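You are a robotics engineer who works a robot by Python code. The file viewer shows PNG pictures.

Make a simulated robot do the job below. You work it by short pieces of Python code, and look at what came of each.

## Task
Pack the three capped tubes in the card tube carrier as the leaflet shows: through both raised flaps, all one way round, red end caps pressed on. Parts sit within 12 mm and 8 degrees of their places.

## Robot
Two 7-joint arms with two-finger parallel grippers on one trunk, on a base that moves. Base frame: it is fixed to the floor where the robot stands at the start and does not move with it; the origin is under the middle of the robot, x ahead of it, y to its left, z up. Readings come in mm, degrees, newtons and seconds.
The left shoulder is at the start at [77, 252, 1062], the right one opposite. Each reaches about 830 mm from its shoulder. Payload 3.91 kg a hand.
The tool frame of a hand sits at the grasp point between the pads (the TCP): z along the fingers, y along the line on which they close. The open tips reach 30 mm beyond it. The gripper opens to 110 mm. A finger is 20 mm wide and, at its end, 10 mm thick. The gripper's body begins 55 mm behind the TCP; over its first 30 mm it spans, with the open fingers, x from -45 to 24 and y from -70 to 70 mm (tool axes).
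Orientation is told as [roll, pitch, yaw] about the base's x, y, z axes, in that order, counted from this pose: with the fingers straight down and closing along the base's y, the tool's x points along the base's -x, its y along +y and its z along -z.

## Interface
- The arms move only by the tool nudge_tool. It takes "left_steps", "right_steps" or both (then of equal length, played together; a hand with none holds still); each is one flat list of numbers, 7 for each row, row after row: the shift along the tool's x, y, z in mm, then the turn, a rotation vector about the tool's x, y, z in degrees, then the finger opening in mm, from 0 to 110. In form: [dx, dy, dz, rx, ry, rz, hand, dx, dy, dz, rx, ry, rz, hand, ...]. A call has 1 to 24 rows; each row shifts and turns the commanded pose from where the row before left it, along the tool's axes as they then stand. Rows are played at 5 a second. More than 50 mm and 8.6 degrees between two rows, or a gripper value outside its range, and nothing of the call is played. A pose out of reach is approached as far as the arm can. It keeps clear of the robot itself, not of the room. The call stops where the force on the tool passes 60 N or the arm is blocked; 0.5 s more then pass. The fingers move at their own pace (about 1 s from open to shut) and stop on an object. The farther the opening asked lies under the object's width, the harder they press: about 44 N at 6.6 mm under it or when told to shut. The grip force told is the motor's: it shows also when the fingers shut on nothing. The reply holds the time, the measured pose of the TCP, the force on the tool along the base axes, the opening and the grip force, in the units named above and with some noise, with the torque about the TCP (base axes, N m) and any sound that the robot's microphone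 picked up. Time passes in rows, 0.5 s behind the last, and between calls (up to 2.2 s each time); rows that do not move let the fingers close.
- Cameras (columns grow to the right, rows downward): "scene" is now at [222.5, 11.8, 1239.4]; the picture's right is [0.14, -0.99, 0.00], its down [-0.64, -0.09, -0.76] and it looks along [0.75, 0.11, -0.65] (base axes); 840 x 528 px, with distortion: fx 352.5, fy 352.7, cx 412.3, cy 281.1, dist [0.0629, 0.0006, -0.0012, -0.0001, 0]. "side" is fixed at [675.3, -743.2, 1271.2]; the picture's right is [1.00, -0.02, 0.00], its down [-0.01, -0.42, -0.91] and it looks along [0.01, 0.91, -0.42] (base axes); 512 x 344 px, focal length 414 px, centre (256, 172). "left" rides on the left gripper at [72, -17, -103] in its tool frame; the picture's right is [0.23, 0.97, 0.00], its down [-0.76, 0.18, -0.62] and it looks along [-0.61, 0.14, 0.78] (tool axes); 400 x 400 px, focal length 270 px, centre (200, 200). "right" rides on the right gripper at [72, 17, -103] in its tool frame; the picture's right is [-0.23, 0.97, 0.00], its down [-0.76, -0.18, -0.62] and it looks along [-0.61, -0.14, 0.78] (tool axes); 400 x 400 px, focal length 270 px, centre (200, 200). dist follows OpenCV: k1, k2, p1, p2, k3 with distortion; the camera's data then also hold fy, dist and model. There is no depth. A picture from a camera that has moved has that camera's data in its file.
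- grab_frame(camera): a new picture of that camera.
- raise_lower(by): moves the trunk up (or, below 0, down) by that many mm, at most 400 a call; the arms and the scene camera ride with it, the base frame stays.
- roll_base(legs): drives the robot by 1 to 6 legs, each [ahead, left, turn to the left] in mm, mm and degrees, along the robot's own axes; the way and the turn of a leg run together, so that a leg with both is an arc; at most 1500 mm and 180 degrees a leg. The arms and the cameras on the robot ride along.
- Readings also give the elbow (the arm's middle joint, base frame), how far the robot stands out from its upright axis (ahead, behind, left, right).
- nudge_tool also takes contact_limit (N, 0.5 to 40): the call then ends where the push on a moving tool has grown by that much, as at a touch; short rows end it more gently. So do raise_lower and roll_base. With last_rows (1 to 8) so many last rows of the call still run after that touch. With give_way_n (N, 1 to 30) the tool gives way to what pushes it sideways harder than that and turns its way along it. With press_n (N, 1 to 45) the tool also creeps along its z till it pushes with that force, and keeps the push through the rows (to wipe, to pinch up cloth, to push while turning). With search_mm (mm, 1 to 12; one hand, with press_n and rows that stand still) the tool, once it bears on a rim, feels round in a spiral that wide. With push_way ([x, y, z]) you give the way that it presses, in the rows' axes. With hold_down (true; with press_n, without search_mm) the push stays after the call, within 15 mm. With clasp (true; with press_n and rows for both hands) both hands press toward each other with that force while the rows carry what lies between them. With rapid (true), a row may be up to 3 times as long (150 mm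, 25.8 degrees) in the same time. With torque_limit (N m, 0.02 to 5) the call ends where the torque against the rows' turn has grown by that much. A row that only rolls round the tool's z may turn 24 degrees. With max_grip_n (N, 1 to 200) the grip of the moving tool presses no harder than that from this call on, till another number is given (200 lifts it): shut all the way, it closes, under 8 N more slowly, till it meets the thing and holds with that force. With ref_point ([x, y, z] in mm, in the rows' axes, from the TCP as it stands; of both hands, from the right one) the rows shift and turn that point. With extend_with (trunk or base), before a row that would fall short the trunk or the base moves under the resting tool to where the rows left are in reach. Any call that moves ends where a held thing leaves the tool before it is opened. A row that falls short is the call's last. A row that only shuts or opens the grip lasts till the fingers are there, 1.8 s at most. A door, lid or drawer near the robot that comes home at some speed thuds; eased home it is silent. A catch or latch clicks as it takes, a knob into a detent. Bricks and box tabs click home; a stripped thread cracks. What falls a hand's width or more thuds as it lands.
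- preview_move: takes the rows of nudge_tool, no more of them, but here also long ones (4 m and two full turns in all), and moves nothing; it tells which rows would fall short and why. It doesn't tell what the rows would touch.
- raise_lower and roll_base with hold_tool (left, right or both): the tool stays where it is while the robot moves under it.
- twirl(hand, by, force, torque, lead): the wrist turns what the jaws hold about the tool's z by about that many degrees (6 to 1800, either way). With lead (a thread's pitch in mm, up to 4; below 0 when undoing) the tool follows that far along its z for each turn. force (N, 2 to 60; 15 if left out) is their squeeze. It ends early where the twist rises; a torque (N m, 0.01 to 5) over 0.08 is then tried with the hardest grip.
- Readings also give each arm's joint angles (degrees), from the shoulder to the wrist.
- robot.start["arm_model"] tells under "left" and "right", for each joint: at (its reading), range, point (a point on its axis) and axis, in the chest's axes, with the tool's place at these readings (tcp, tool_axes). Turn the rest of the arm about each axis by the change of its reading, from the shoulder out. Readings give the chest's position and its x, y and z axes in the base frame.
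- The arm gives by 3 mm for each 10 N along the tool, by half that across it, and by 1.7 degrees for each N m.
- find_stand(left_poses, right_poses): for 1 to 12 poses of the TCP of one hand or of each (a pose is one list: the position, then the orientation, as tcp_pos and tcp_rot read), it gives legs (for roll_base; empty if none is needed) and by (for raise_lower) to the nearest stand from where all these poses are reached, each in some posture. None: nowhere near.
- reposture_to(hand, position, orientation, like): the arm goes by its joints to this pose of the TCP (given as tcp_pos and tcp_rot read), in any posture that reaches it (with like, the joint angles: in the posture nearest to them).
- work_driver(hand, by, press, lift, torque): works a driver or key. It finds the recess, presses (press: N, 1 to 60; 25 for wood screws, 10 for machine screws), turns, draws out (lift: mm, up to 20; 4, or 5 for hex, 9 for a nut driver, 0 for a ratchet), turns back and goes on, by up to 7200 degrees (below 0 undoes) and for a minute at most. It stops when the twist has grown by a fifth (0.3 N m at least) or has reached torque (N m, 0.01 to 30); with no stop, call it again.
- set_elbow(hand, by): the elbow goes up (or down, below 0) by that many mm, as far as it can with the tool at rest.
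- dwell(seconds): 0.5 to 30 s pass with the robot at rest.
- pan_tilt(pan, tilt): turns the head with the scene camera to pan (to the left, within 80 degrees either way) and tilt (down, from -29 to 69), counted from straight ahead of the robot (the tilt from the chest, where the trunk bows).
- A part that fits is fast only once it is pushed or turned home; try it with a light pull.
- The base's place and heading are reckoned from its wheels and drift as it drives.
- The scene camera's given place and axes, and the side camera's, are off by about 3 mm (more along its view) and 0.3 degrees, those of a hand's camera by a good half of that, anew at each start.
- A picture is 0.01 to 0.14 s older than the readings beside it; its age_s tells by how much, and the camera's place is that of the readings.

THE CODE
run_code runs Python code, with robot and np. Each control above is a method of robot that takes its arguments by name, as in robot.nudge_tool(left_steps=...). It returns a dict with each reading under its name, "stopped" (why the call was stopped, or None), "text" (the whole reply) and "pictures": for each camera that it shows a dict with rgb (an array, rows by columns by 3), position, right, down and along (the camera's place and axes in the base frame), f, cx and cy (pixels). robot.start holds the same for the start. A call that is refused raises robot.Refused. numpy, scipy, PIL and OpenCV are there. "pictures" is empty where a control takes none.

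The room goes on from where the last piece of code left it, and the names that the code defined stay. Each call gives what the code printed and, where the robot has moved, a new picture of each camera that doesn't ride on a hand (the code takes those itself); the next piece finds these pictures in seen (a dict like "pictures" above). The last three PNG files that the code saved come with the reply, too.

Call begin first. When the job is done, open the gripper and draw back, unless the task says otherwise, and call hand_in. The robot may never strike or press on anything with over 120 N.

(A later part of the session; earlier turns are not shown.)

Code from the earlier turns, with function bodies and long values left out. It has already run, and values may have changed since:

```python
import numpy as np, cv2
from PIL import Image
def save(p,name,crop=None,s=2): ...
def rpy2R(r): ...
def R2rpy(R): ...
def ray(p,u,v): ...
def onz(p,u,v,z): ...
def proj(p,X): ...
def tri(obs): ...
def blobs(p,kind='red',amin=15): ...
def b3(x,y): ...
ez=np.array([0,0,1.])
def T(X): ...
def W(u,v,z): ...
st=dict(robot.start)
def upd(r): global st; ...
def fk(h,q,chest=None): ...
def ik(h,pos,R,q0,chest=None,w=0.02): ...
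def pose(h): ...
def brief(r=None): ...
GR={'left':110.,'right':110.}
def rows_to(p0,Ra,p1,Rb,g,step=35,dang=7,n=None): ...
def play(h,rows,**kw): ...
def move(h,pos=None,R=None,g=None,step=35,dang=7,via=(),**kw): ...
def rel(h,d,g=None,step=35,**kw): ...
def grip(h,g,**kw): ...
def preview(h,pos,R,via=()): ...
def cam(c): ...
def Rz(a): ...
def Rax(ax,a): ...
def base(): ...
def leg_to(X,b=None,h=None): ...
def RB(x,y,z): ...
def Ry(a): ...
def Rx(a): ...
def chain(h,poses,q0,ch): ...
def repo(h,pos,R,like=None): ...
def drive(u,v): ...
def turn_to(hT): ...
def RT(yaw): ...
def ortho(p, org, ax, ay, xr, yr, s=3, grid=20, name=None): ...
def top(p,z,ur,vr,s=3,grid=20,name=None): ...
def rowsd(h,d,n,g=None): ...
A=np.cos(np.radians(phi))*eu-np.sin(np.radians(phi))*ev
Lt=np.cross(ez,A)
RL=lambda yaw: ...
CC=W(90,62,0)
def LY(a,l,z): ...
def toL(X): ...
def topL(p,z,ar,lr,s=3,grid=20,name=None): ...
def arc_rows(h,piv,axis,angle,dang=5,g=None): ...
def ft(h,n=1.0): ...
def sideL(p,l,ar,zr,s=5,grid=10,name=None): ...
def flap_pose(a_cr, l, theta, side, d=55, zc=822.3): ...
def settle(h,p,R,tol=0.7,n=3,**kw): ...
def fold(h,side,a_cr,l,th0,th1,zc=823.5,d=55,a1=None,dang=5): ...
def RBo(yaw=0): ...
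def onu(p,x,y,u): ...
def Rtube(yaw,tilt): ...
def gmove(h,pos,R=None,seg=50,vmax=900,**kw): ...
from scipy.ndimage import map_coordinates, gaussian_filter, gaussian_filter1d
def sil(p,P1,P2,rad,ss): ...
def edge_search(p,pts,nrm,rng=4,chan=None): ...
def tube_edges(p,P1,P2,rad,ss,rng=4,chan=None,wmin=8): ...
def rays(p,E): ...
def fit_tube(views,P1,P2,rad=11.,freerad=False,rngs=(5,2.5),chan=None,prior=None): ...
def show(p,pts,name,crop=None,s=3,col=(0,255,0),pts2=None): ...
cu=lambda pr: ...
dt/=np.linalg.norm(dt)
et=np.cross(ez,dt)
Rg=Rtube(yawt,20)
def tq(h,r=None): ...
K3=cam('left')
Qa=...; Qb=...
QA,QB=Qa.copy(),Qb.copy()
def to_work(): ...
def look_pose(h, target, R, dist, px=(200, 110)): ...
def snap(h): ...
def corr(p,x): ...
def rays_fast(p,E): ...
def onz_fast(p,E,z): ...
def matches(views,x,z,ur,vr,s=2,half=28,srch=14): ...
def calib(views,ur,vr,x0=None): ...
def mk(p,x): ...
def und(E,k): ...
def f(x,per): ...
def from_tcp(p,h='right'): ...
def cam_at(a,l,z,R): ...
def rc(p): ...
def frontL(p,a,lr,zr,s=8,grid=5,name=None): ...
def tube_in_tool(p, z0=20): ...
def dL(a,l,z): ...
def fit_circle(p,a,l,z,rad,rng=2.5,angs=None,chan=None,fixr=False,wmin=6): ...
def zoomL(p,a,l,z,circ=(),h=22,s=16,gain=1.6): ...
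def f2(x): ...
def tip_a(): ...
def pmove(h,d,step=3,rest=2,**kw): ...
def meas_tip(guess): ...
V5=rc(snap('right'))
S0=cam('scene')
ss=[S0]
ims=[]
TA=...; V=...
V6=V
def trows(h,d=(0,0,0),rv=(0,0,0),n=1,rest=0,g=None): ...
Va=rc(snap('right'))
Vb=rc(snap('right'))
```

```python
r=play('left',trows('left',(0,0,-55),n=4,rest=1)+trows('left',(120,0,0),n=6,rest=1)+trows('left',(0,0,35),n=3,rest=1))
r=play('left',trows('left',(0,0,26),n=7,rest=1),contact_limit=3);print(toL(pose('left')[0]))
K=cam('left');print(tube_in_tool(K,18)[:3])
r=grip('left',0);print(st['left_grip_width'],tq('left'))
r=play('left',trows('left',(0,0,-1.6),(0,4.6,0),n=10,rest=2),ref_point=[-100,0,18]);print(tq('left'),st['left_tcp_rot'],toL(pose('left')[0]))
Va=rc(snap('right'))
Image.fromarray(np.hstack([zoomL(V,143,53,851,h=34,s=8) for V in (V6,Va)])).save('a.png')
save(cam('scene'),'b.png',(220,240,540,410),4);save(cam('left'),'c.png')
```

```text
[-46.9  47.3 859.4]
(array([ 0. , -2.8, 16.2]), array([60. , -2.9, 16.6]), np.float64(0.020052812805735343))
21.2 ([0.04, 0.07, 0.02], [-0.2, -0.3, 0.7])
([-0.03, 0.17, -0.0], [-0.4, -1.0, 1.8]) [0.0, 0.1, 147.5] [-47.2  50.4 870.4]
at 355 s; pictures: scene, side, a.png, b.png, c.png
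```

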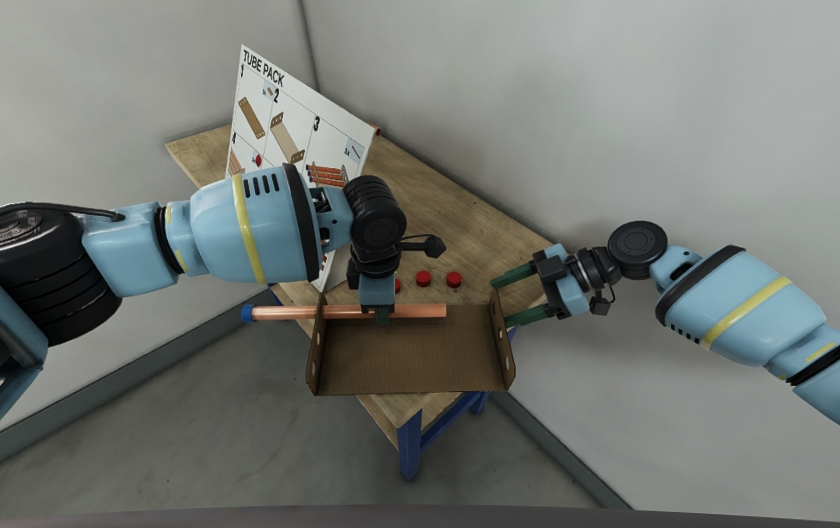

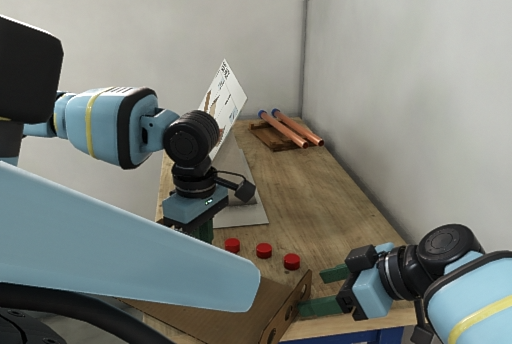

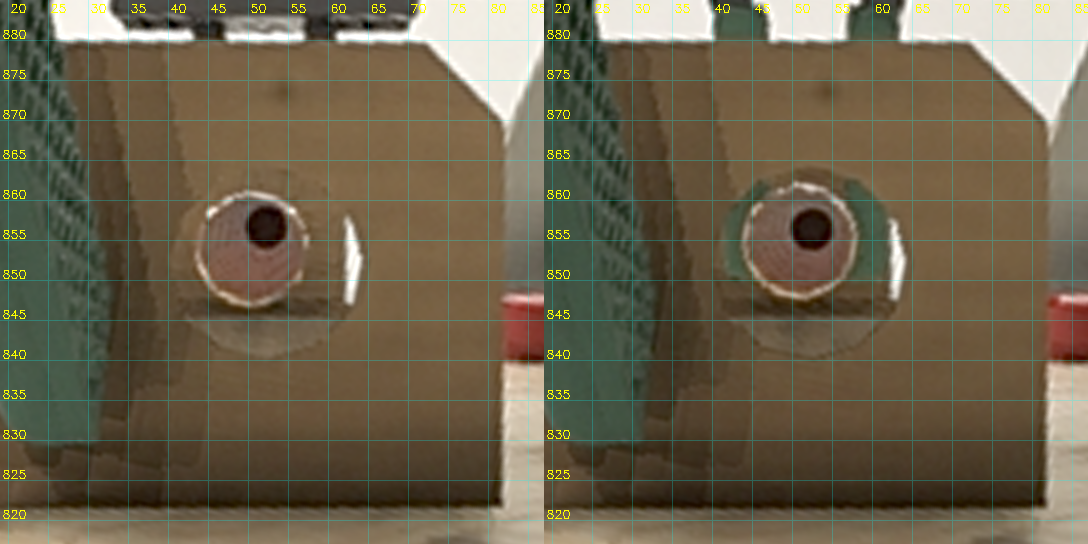

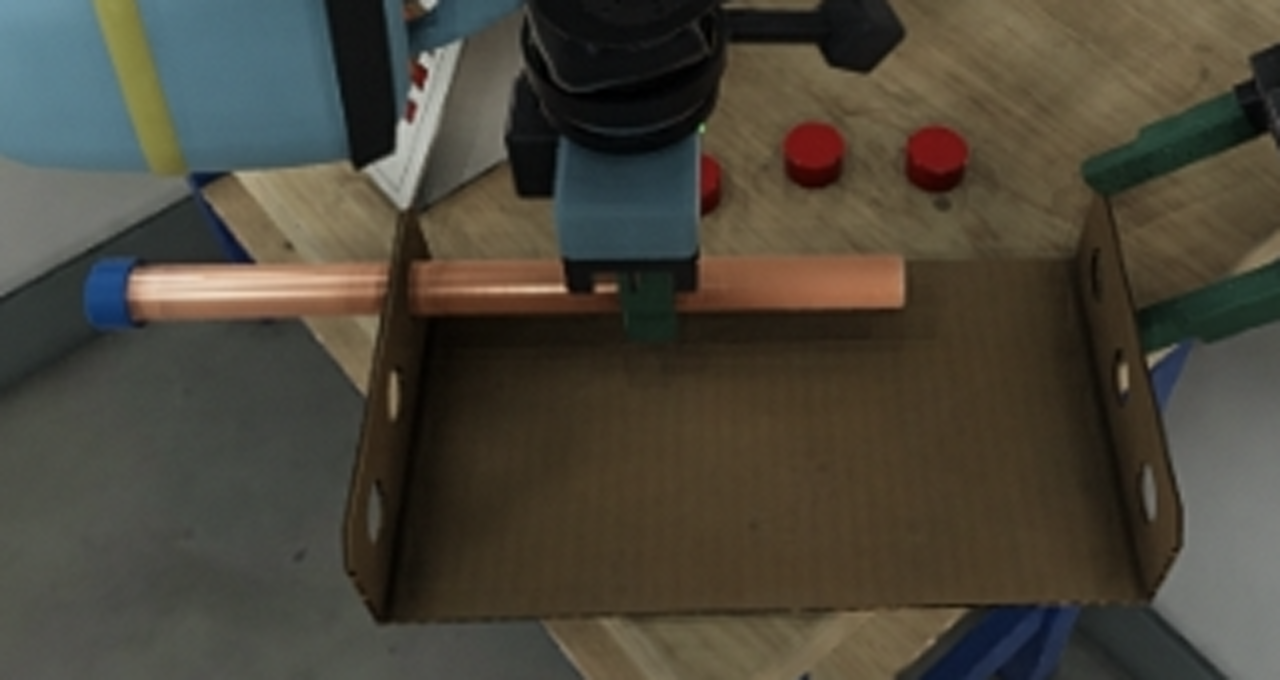

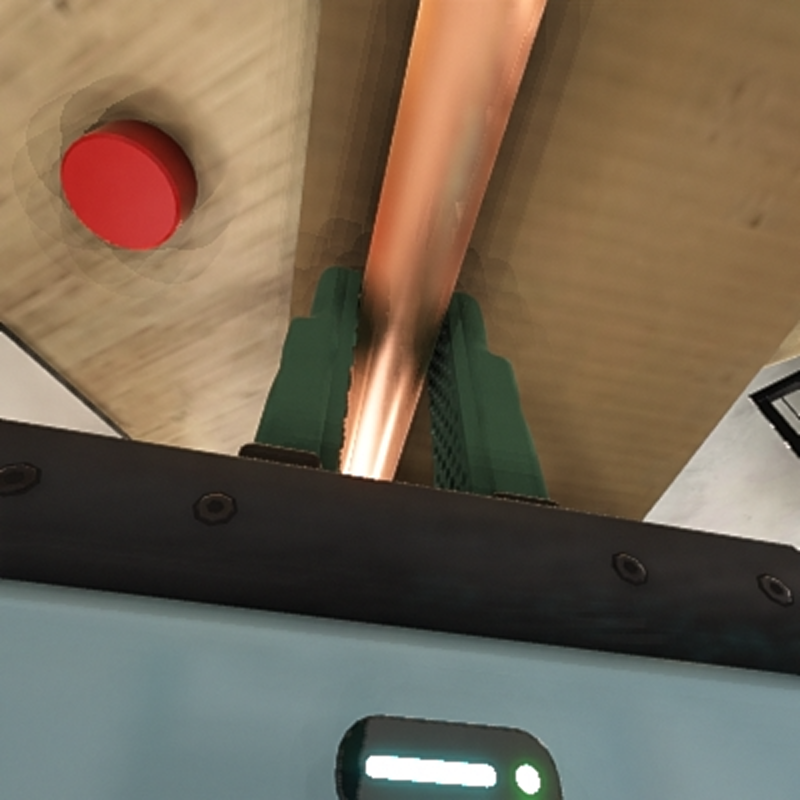

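```python
def fit_ring(p,a,l,z,rad=10.5,search=4):
    im=p['rgb'].astype(float).mean(2);t=np.radians(np.arange(0,360,6))
    def val(l_,z_,r_):
        P=CC+a*A+np.outer(l_+r_*np.cos(t),Lt)+np.outer(z_+r_*np.sin(t),ez);uv=proj(p,P);return map_coordinates(im,[uv[:,1],uv[:,0]],order=1)
    def sc(x): return -np.mean(np.clip(val(x[0],x[1],rad)-val(x[0],x[1],rad-1.6),-20,50))
    best=min(((sc((l+i,z+j)),l+i,z+j) for i in np.arange(-search,search+.1,.5) for j in np.arange(-search,search+.1,.5)))
    l,z=best[1:];best=min(((sc((l+i,z+j)),l+i,z+j) for i in np.arange(-.6,.61,.1) for j in np.arange(-.6,.61,.1)))
    return np.array([best[1],best[2],rad]),-best[0]
H2,e,_=fit_circle(Va,143,53.4,852.5,11.7,rng=2,wmin=2);print('hole',f2(H2),e)
Tr,s_=fit_ring(Va,63,51,853);print(f2(Tr),s_)
r=pmove('left',dL(69,0,0),step=4,contact_limit=3);TA=132
Vb=rc(snap('right'));Tr,s_=fit_ring(Vb,TA,*Tr[:2]);print(f2(Tr),s_,tq('left'))
Image.fromarray(np.hstack([zoomL(Va,143,53,852,[(*H2,(0,255,0))]),zoomL(Vb,TA,53,852,[(*Tr,(0,255,255))])])).save('a.png')
save(cam('scene'),'b.png',(220,240,540,410),4)
```

```text
hole [52.89, 851.71, 11.06] 0.3276912575812805
[49.7, 853.3, 10.5] 36.56817020421655
[54.1, 854.0, 10.5] 10.571720035014994 ([-0.03, 0.16, 0.01], [0.5, 0.8, 2.2])
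at 360 s; pictures: scene, side, a.png, b.png
```

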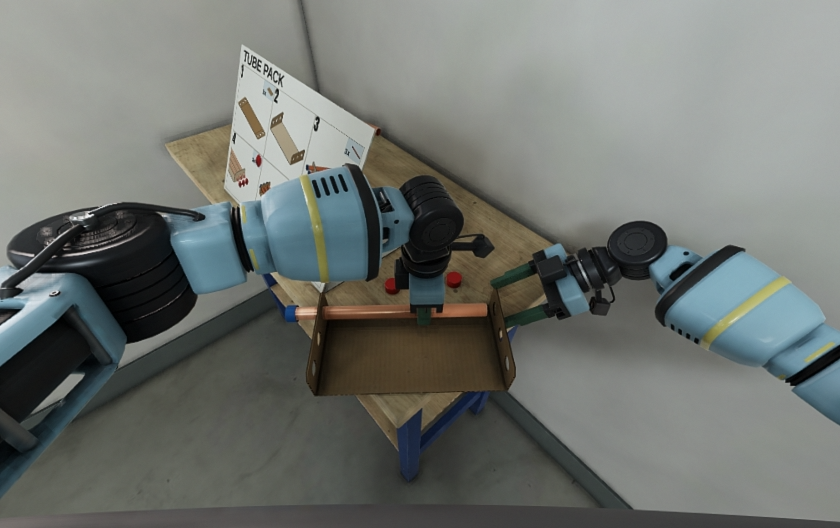

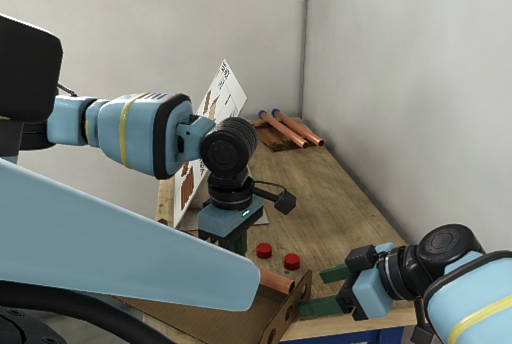

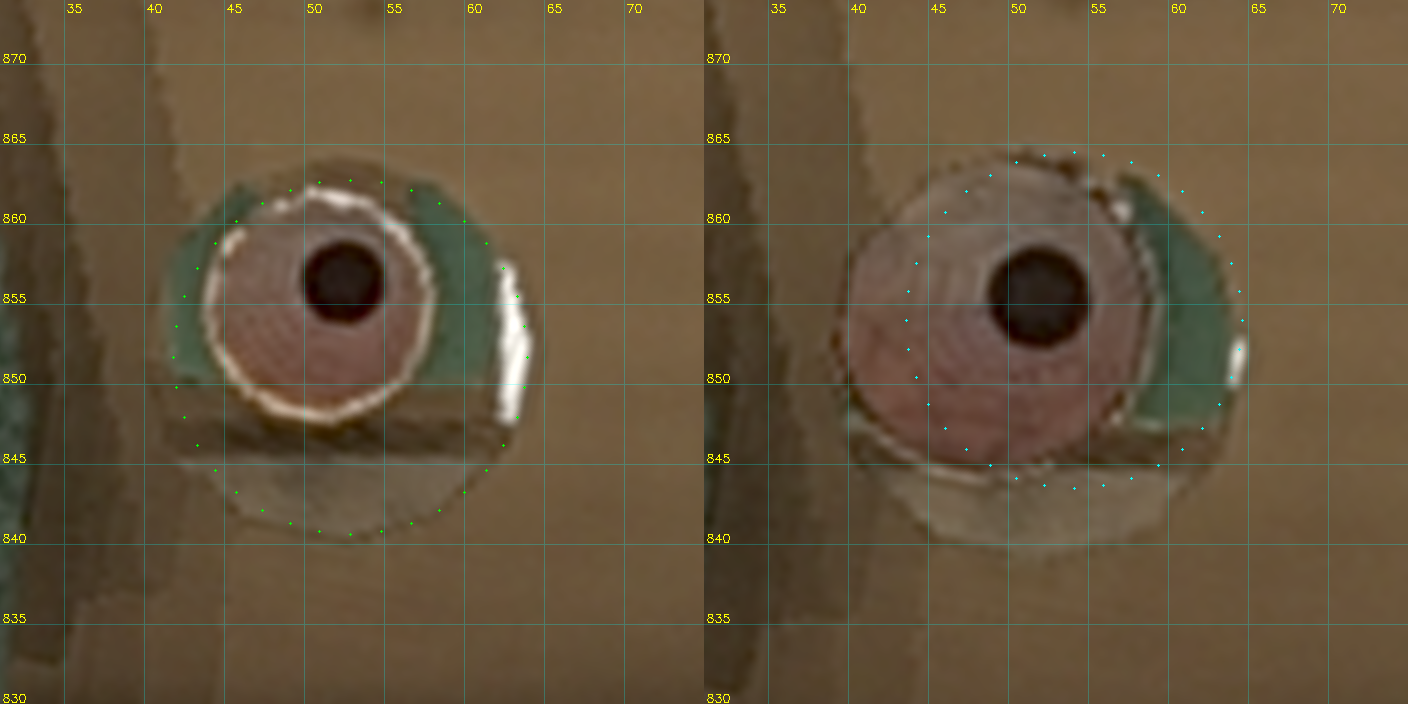

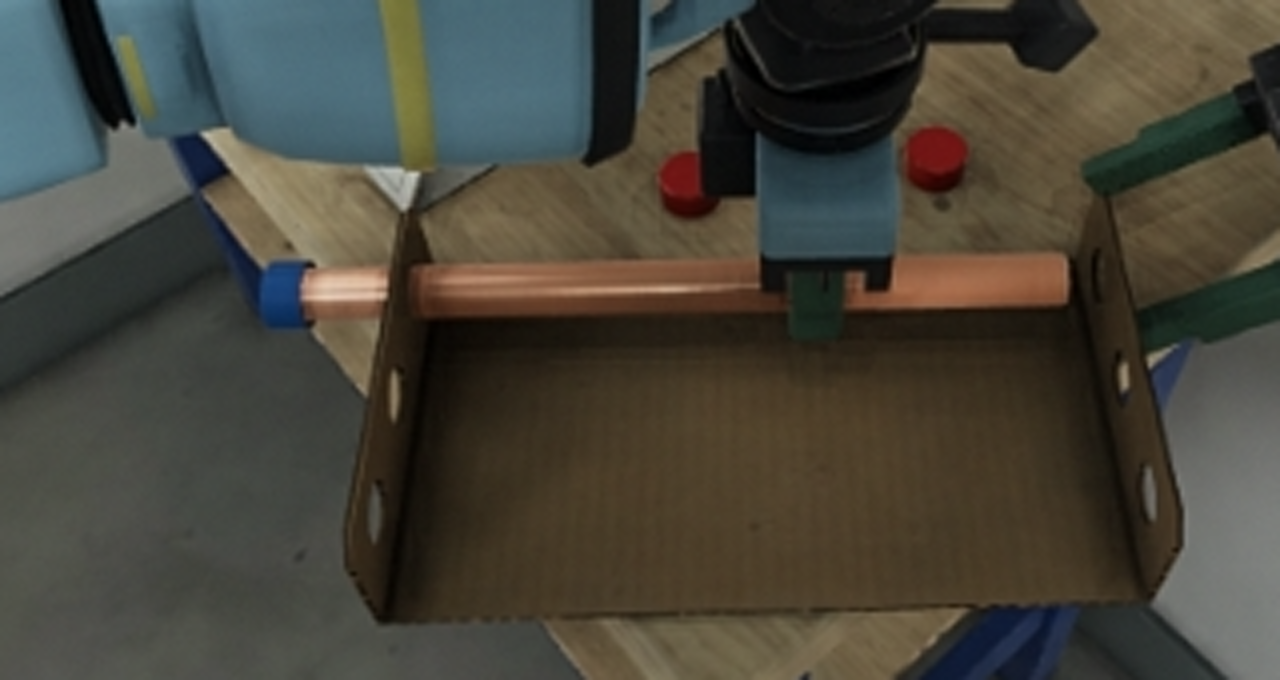

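```python
def swing(dl,dz,da=0,zt=17):
    pa=toL(pose('left')[0])[0];Ln=TA+146.5
    return play('left',trows('left',(da,0,0),(0,np.degrees(dz/Ln),-np.degrees(dl/Ln)),n=3,rest=2),ref_point=[float(-146.5-pa),0,zt])
r=swing(3.7,-2.0,3);TA+=3
Vb=rc(snap('right'))
Image.fromarray(np.hstack([zoomL(Vb,143,53,852,[(52.5,852.3,11.7,(0,255,0))]),zoomL(Vb,TA,53,852,[(52.5,852.3,10.5,(0,255,255))])])).save('a.png');print(tq('left'))
```

```text
([-0.0, 0.17, 0.01], [0.8, 0.1, 1.9])
at 362 s; pictures: scene, side, a.png
```

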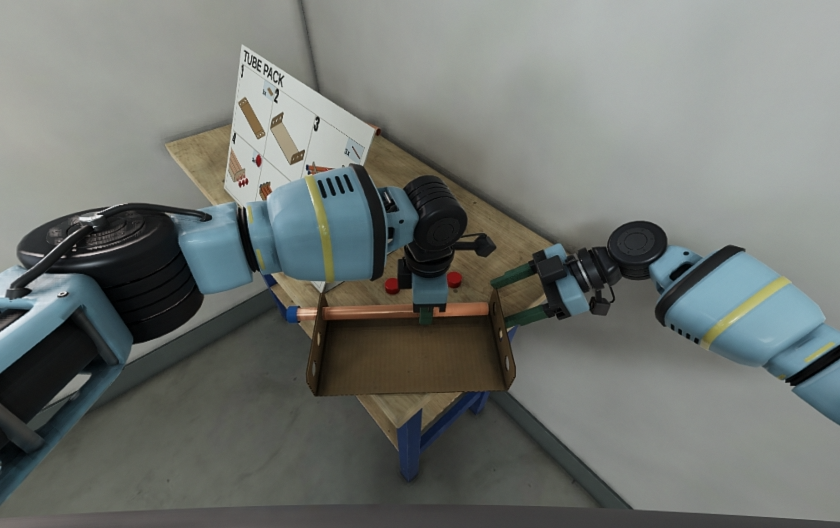

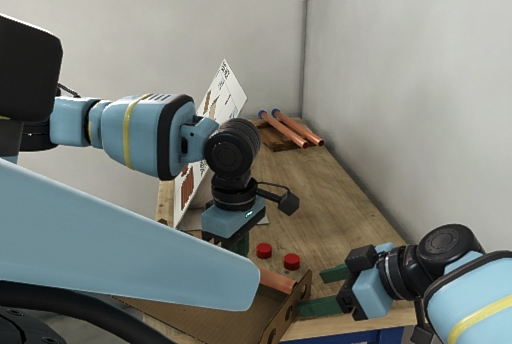

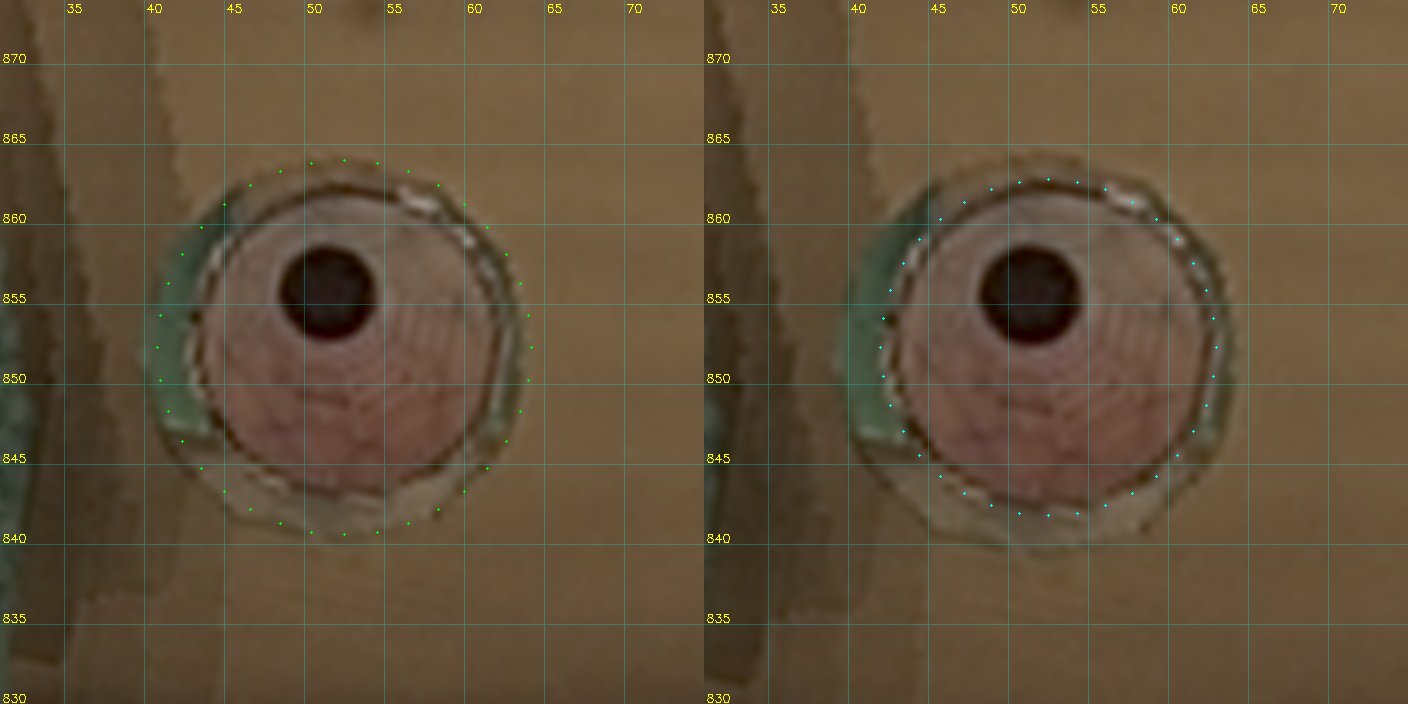

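```python
r=swing(-0.9,-0.1,2);TA+=2
Vb=rc(snap('right'))
r=play('left',trows('left',(9,0,0),n=7,rest=2));TA+=9
Vc=rc(snap('right'))
Image.fromarray(np.hstack([zoomL(Vb,143,53,852,[(51.8,852.3,11.7,(0,255,0))],h=34,s=10),zoomL(Vc,143,53,852,[(51.8,852.3,11.7,(0,255,0))],h=34,s=10)])).save('a.png');print(tq('left'))
save(cam('scene'),'b.png',(220,240,540,410),4)
```

```text
([0.01, 0.09, 0.02], [0.0, -0.7, 1.7])
at 366 s; pictures: scene, side, a.png, b.png
```

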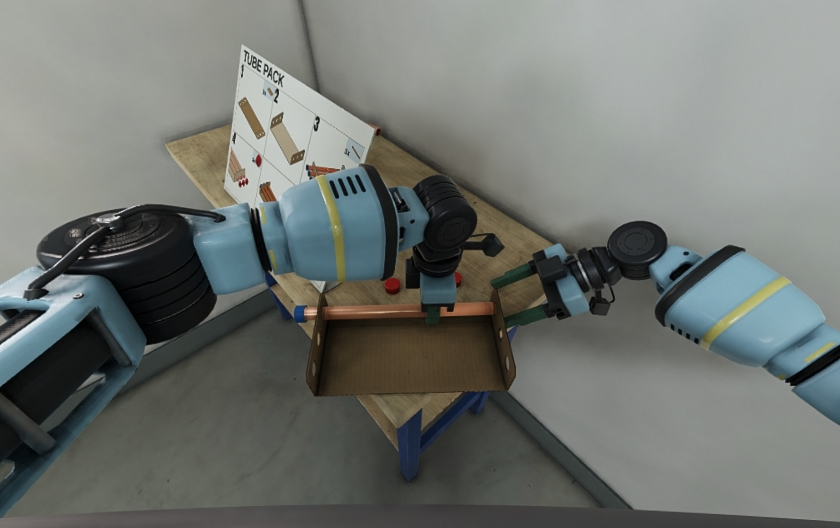

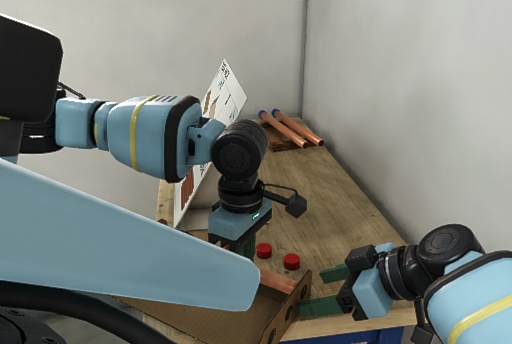

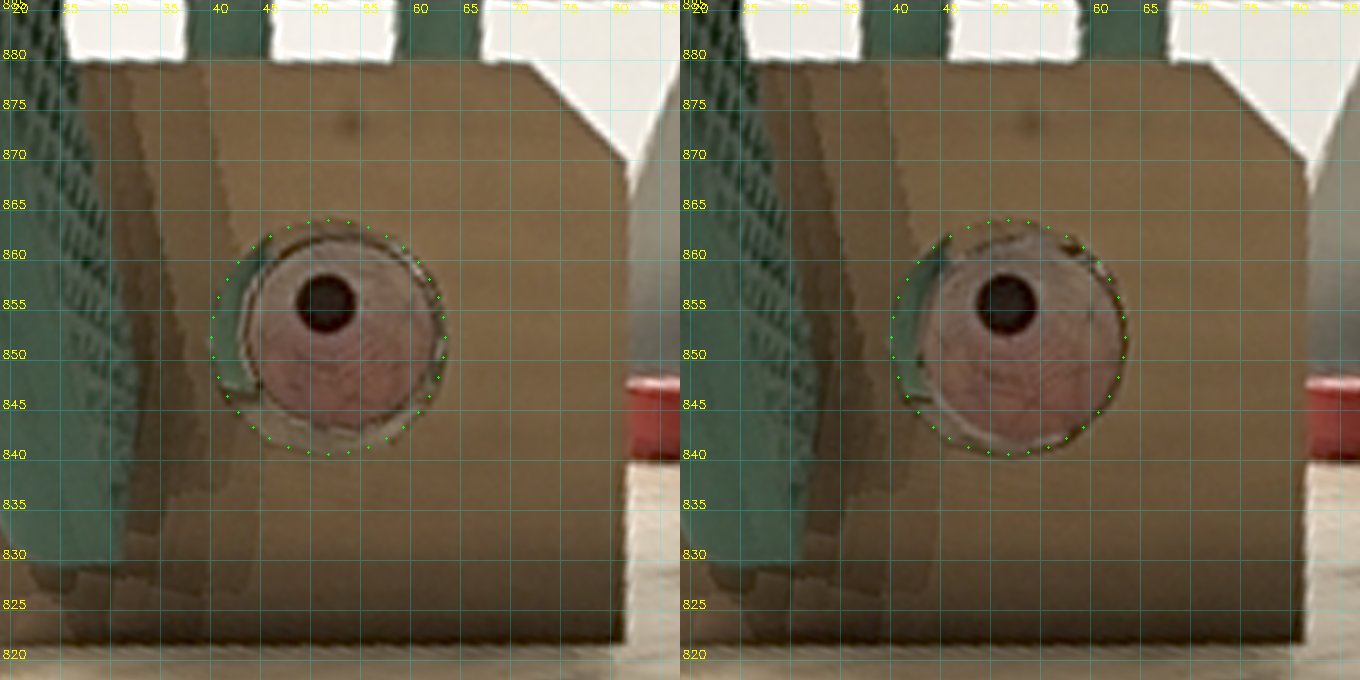

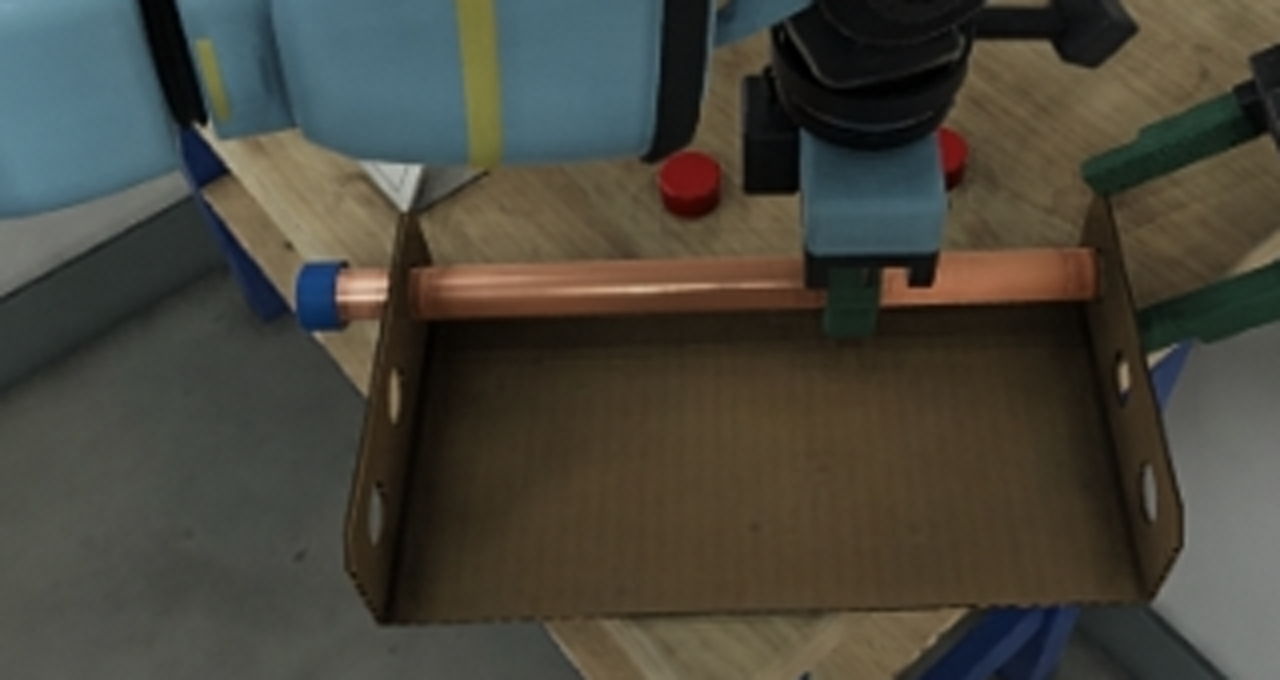

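```python
r=swing(-0.7,0,2);r=play('left',trows('left',(20,0,0),n=8,rest=2),contact_limit=3);TA+=22;print(tq('left'))
r=play('left',trows('left',(0,0,1.0),n=1,rest=1))
GR['left']=27;r=play('left',trows('left',rest=3));GR['left']=36;r=play('left',trows('left',rest=2))
r=play('left',trows('left',(0,0,-60),n=4,rest=1))
Vc=rc(snap('right'));frontL(Vc,143,(-60,110),(810,900),7,name='a.png')
r=move('left',LY(-230,-80,1030),RL(70),via=[(LY(0,0,990),RL(90))])
save(cam('scene'),'b.png',(220,240,540,410),4);brief()
```

```text
STOP stopped in row 9 (left hand): the force on the tool changed by as much as was asked; the commanded pose now lies on the row's line, as far along as the tool got
([0.0, 0.01, -0.04], [0.8, 0.3, 0.3])
t 376.5 stopped None base [347.2, -612.4, 56.4]
  left pos [363.4, -168.3, 1031.2] T [-137.8  149.9 1031.2] rot [0.0, 0.2, 127.9] F [0.1, -0.4, 1.0] w 35.9 0.2 q [112  56 -78 129  97 -99 145] elb [-427.   252.2 1170.3]
  right pos [786.6, -258.7, 855.7] T [268.7   1.4 855.7] rot [0.1, -55.1, 147.9] F [0.3, 0.0, -0.1] w 74.0 0.0 q [ 71  42 -57  79 114 -65 -77] elb [ 296.2 -391.8 1001.5]
at 376 s; pictures: scene, side, a.png, b.png
```

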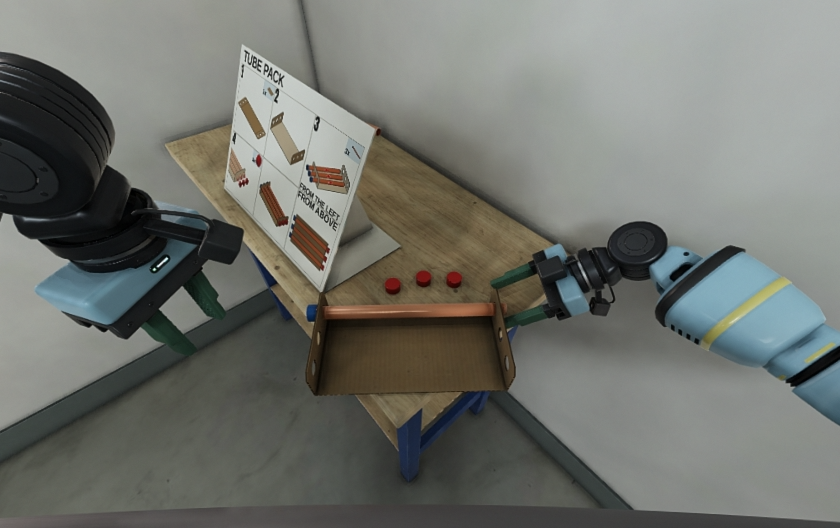

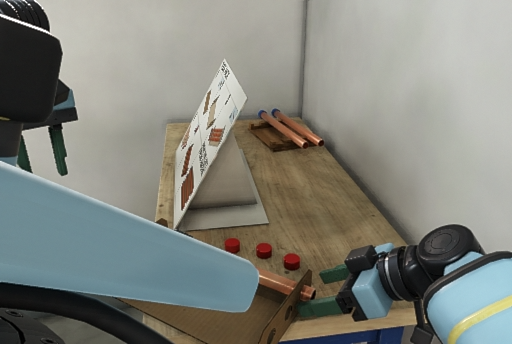

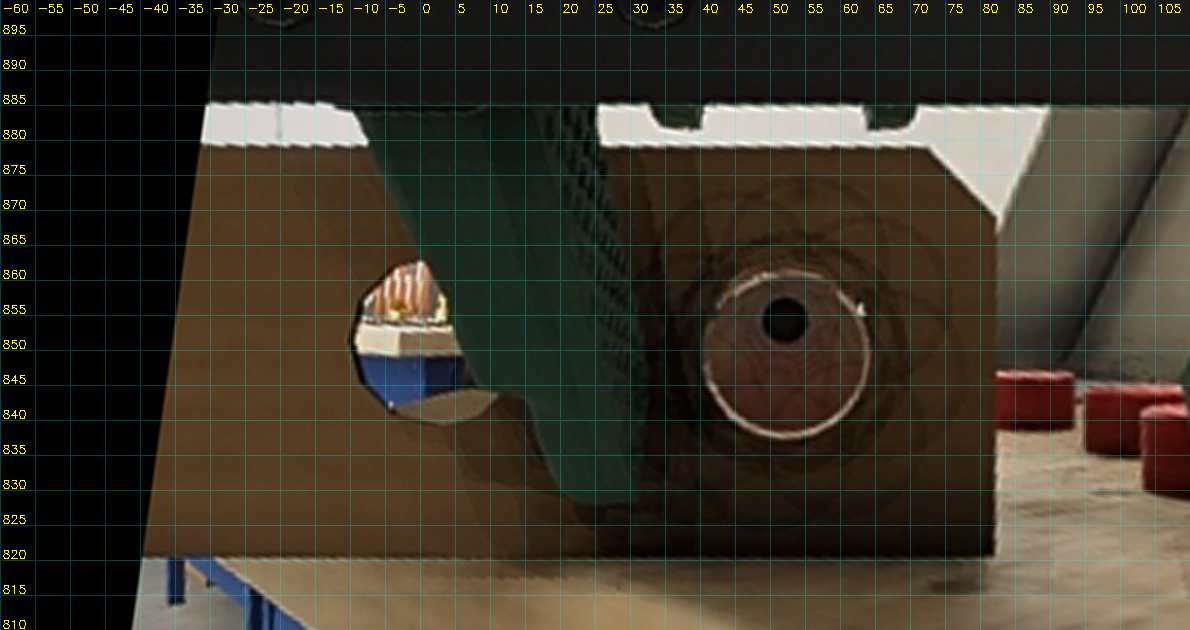

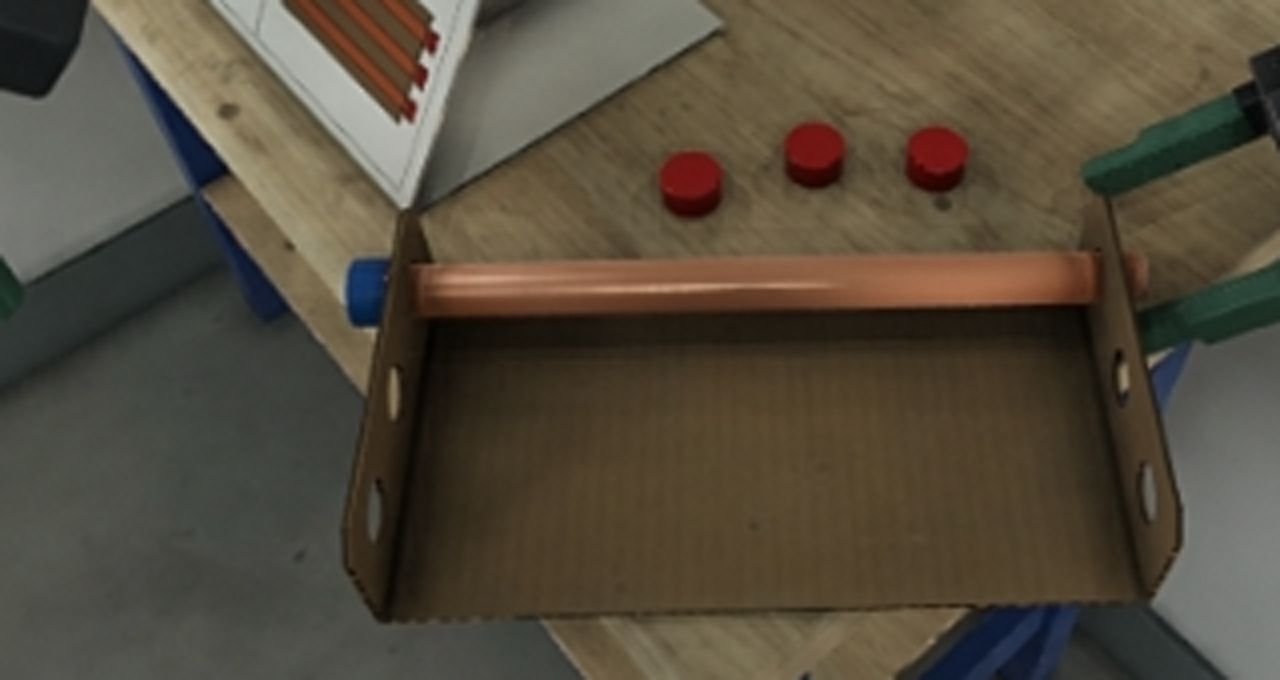

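```python
def park_right():
    r=rel('right',dL(35,-5,15));r=rel('right',dL(0,-20,110))
    r=move('right',RB(340,-270,1030),RBo(0),g=50,via=[(RB(400,-260,1020),RBo(70))])
def to_rack(u=-305,v=280):
    r=move('left',RB(370,340,1165),Rax(RBo(90)[:,0],22)@RBo(90),g=50)
    for f in (lambda:drive(-290,-300),lambda:turn_to(0),lambda:drive(-360,-120),lambda:drive(-390,200),lambda:drive(u,v)):
        r=f()
        if r['stopped']: return False
    return True
park_right();print(to_rack());r=upd(robot.pan_tilt(pan=25,tilt=38));brief()
```

```text
base T [-291.1 -305.     0. ] head 48.4 None
base T [-292.7 -299.9    0. ] head 0.6999999999999993 None
base T [-357.  -121.4    0. ] head 0.5999999999999996 None
base T [-390.5  202.2    0. ] head 0.5999999999999996 None
base T [-300.9  281.7    0. ] head 0.5999999999999996 None
True
t 396.9 stopped None base [183.5, -60.5, 8.6]
  left pos [498.1, 332.1, 1163.7] T [  65.2  626.6 1163.7] rot [-22.1, 0.1, 98.7] F [0.6, 0.0, 0.3] w 50.2 0.0 q [ 124   77  -62  133   99 -103  146] elb [-157.5  856.9 1196.2]
  right pos [563.2, -277.1, 1030.2] T [  44.9   14.3 1030.2] rot [0.3, -0.2, 8.8] F [-0.3, -1.1, 0.1] w 50.1 0.1 q [ 100   66  -63  137   97 -104   70] elb [ -79.9 -258.9 1142.8]
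at 397 s; pictures: scene, side
```

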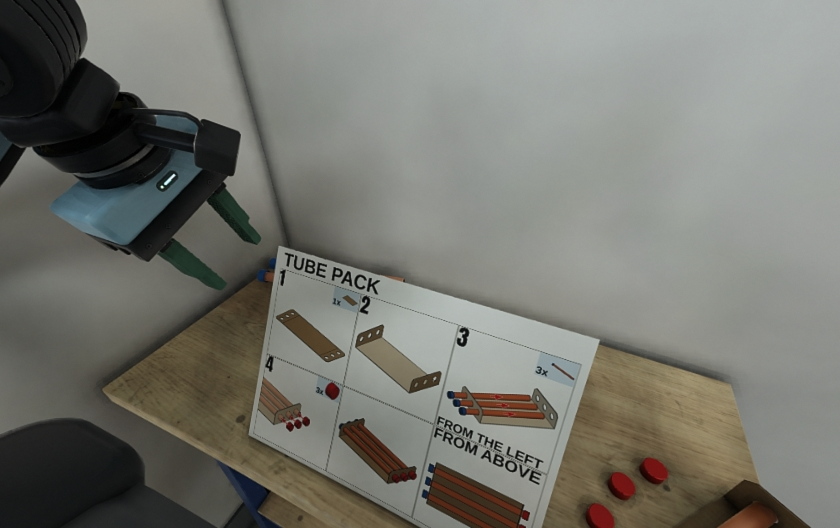

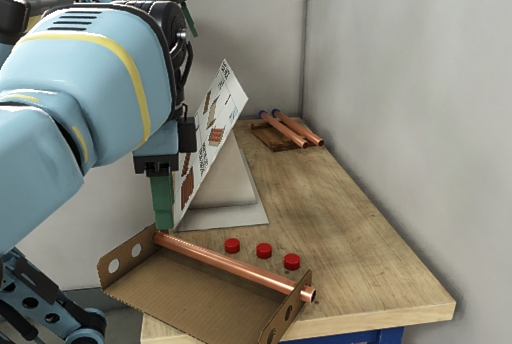

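```python
def lc(p): 
    q=dict(p);P,R=pose('left');q['position']=np.array(p['position'])+R@np.array([0,1.9,0]);return q
def view_tube(k,tilt):
    global Qa,Qb,Rg,K3
    Rg=Rtube(102,tilt);Qa=QA+48*k*et;Qb=QB+48*k*et;Qa[2]=Qb[2]=850
    G=Qa+dt*85;tp=G-17*Rg[:,2]
    ok=gmove('left',W(200,800,1160),Rg) and gmove('left',tp-60*Rg[:,2],Rg,g=38);brief()
    K3=lc(snap('left'))
    Qa,Qb,rr,res,Es=fit_tube([(K3,np.arange(75,150,2.))],Qa,Qb,rad=10.8,rngs=(12,4,2),chan=cu,prior=lambda a,b:[(a[2]-850)*3,(b[2]-850)*3])
    print(T(Qa),T(Qb),res);show(K3,Es[0],'a.png',s=2)
    ortho(K3,Qa,dt,et,(-30,120),(-60,80),5,10,'b.png')
view_tube(1,25)
```

```text
t 406.7 stopped None base [183.5, -60.5, 8.6]
  left pos [718.1, 549.3, 921.0] T [313.3 811.1 921. ] rot [-25.2, 0.3, 110.1] F [0.1, 0.3, -0.3] w 38.3 0.0 q [ 98  62 -78  72  73 -62 114] elb [ -73.6  815.  1121.1]
  right pos [563.1, -277.0, 1030.4] T [  44.8   14.4 1030.4] rot [0.2, 0.0, 8.8] F [0.7, -0.2, -0.7] w 50.1 0.0 q [ 100   66  -63  137   97 -104   70] elb [ -78.  -258.4 1141.2]
[326.3 899.9 850. ] [353.6 775.1 850.4] 0.2805814833218232
at 407 s; pictures: scene, side, a.png, b.png
```

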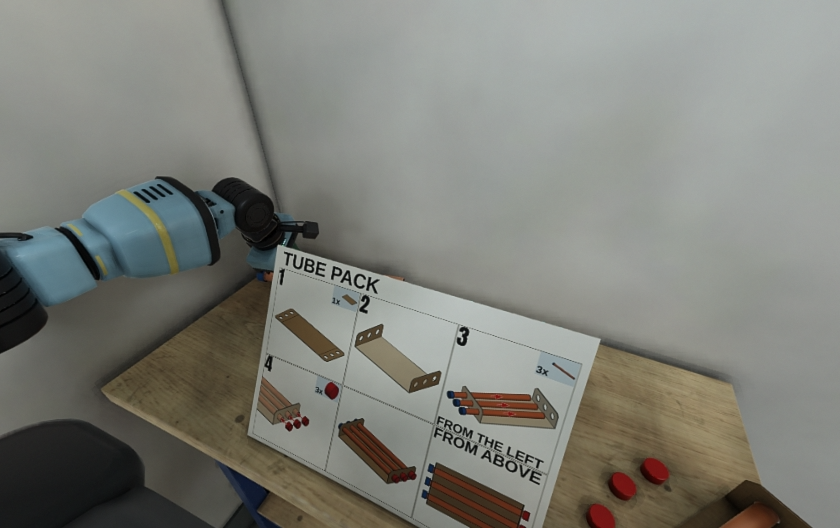

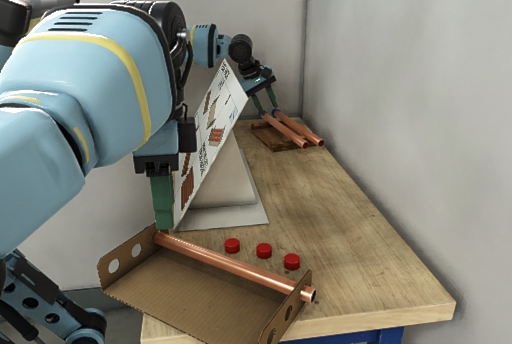

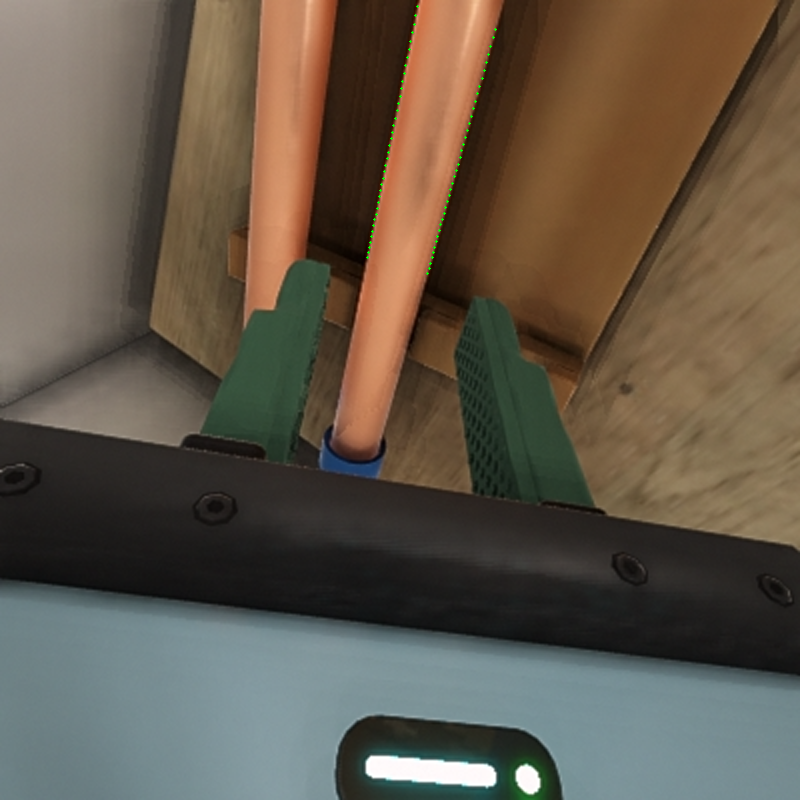

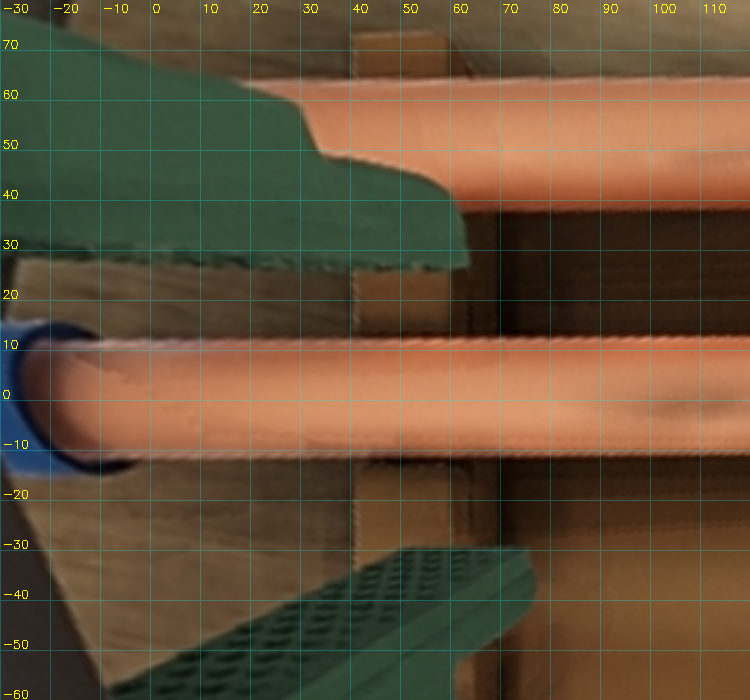

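```python
def tit(p,z0,y0=-1.9,s0=14,s1=62):
    q=dict(p);q['position']=np.array([72.5,-17.4,-103.4]);q['right']=np.array([0.2287,0.9735,0]);q['down']=np.array([-0.762,0.179,-0.622]);q['along']=np.array([-0.606,0.142,0.783])
    a,b,rr,res,Es=fit_tube([(q,np.arange(s0,s1,1.))],np.array([0,y0,z0*1.]),np.array([60,y0,z0*1.]),rad=10.8,rngs=(10,4,2),chan=cu,prior=lambda a,b:[(a[2]-b[2])*2])
    print('tube in tool: y %.1f %.1f z %.1f %.1f res %.2f'%(a[1]+1.9,b[1]+1.9,a[2],b[2],res));return a[1]+1.9,b[1]+1.9,(a[2]+b[2])/2
y0,y1,z=tit(K3,77)
G=Qa+dt*72;tp=G-17*Rg[:,2]
r=move('left',tp-28*Rg[:,2],Rg,step=8,contact_limit=4)
K=snap('left');y0,y1,z=tit(K,45);save(K,'a.png');print(T(pose('left')[0]))
```

```text
tube in tool: y 1.6 1.3 z 73.6 73.6 res 0.02
tube in tool: y 0.1 -0.2 z 42.8 42.8 res 0.02
[322.6 825.5 893.4]
at 409 s; pictures: scene, side, a.png
```

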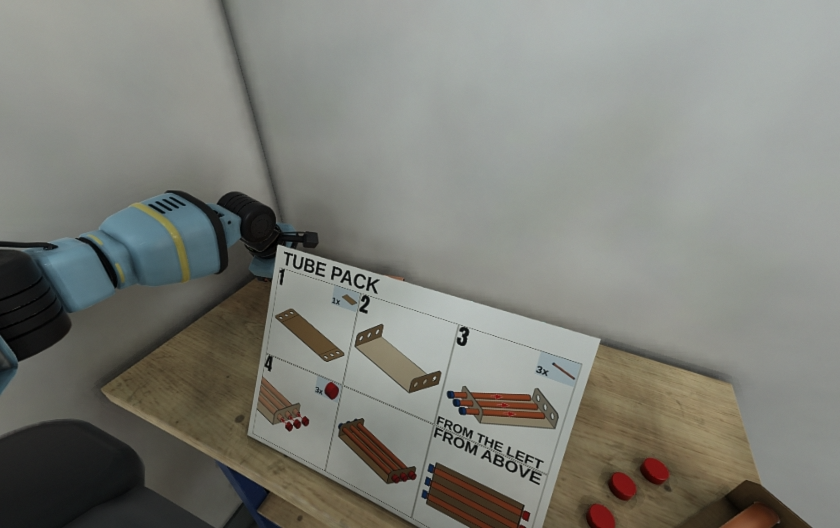

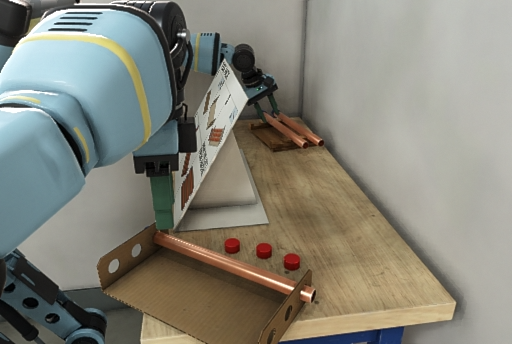

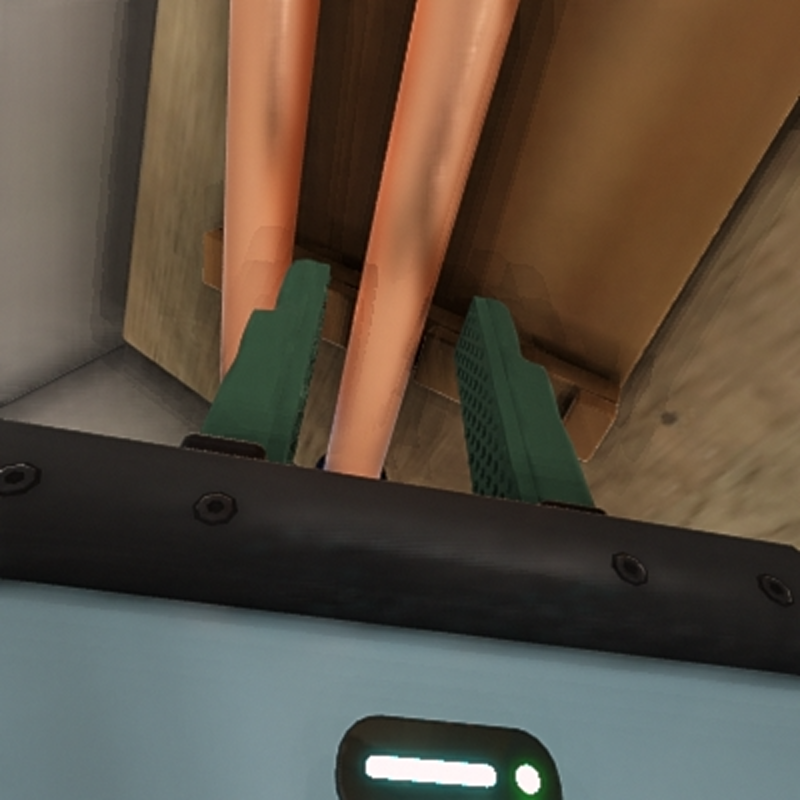

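```python
r=play('left',trows('left',(6,0,0),n=1,rest=1))
r=play('left',trows('left',(0,0,23),n=6,rest=1),contact_limit=4);print(tq('left'))
r=grip('left',0,max_grip_n=200);print(tq('left'),st['left_grip_width'])
r=pmove('left',[0,0,8],step=2);print(tq('left'))
r=pmove('left',[0,0,25],step=4);r=upd(robot.dwell(seconds=1));print(tq('left'))
K4=cam('left');tit(K4,20);save(K4,'a.png');save(cam('side'),'b.png',(200,60,360,180),6)
```

```text
([-0.03, -0.01, 0.0], [0.3, -0.6, 0.2])
([0.02, -0.01, 0.01], [0.5, 0.6, -0.3]) 20.8
([-0.01, -0.09, 0.02], [0.3, 0.2, 2.0])
([0.01, -0.08, -0.01], [-0.1, 1.1, 1.7])
tube in tool: y -0.2 -0.2 z 21.4 21.4 res 0.03
at 417 s; pictures: scene, side, a.png, b.png
```

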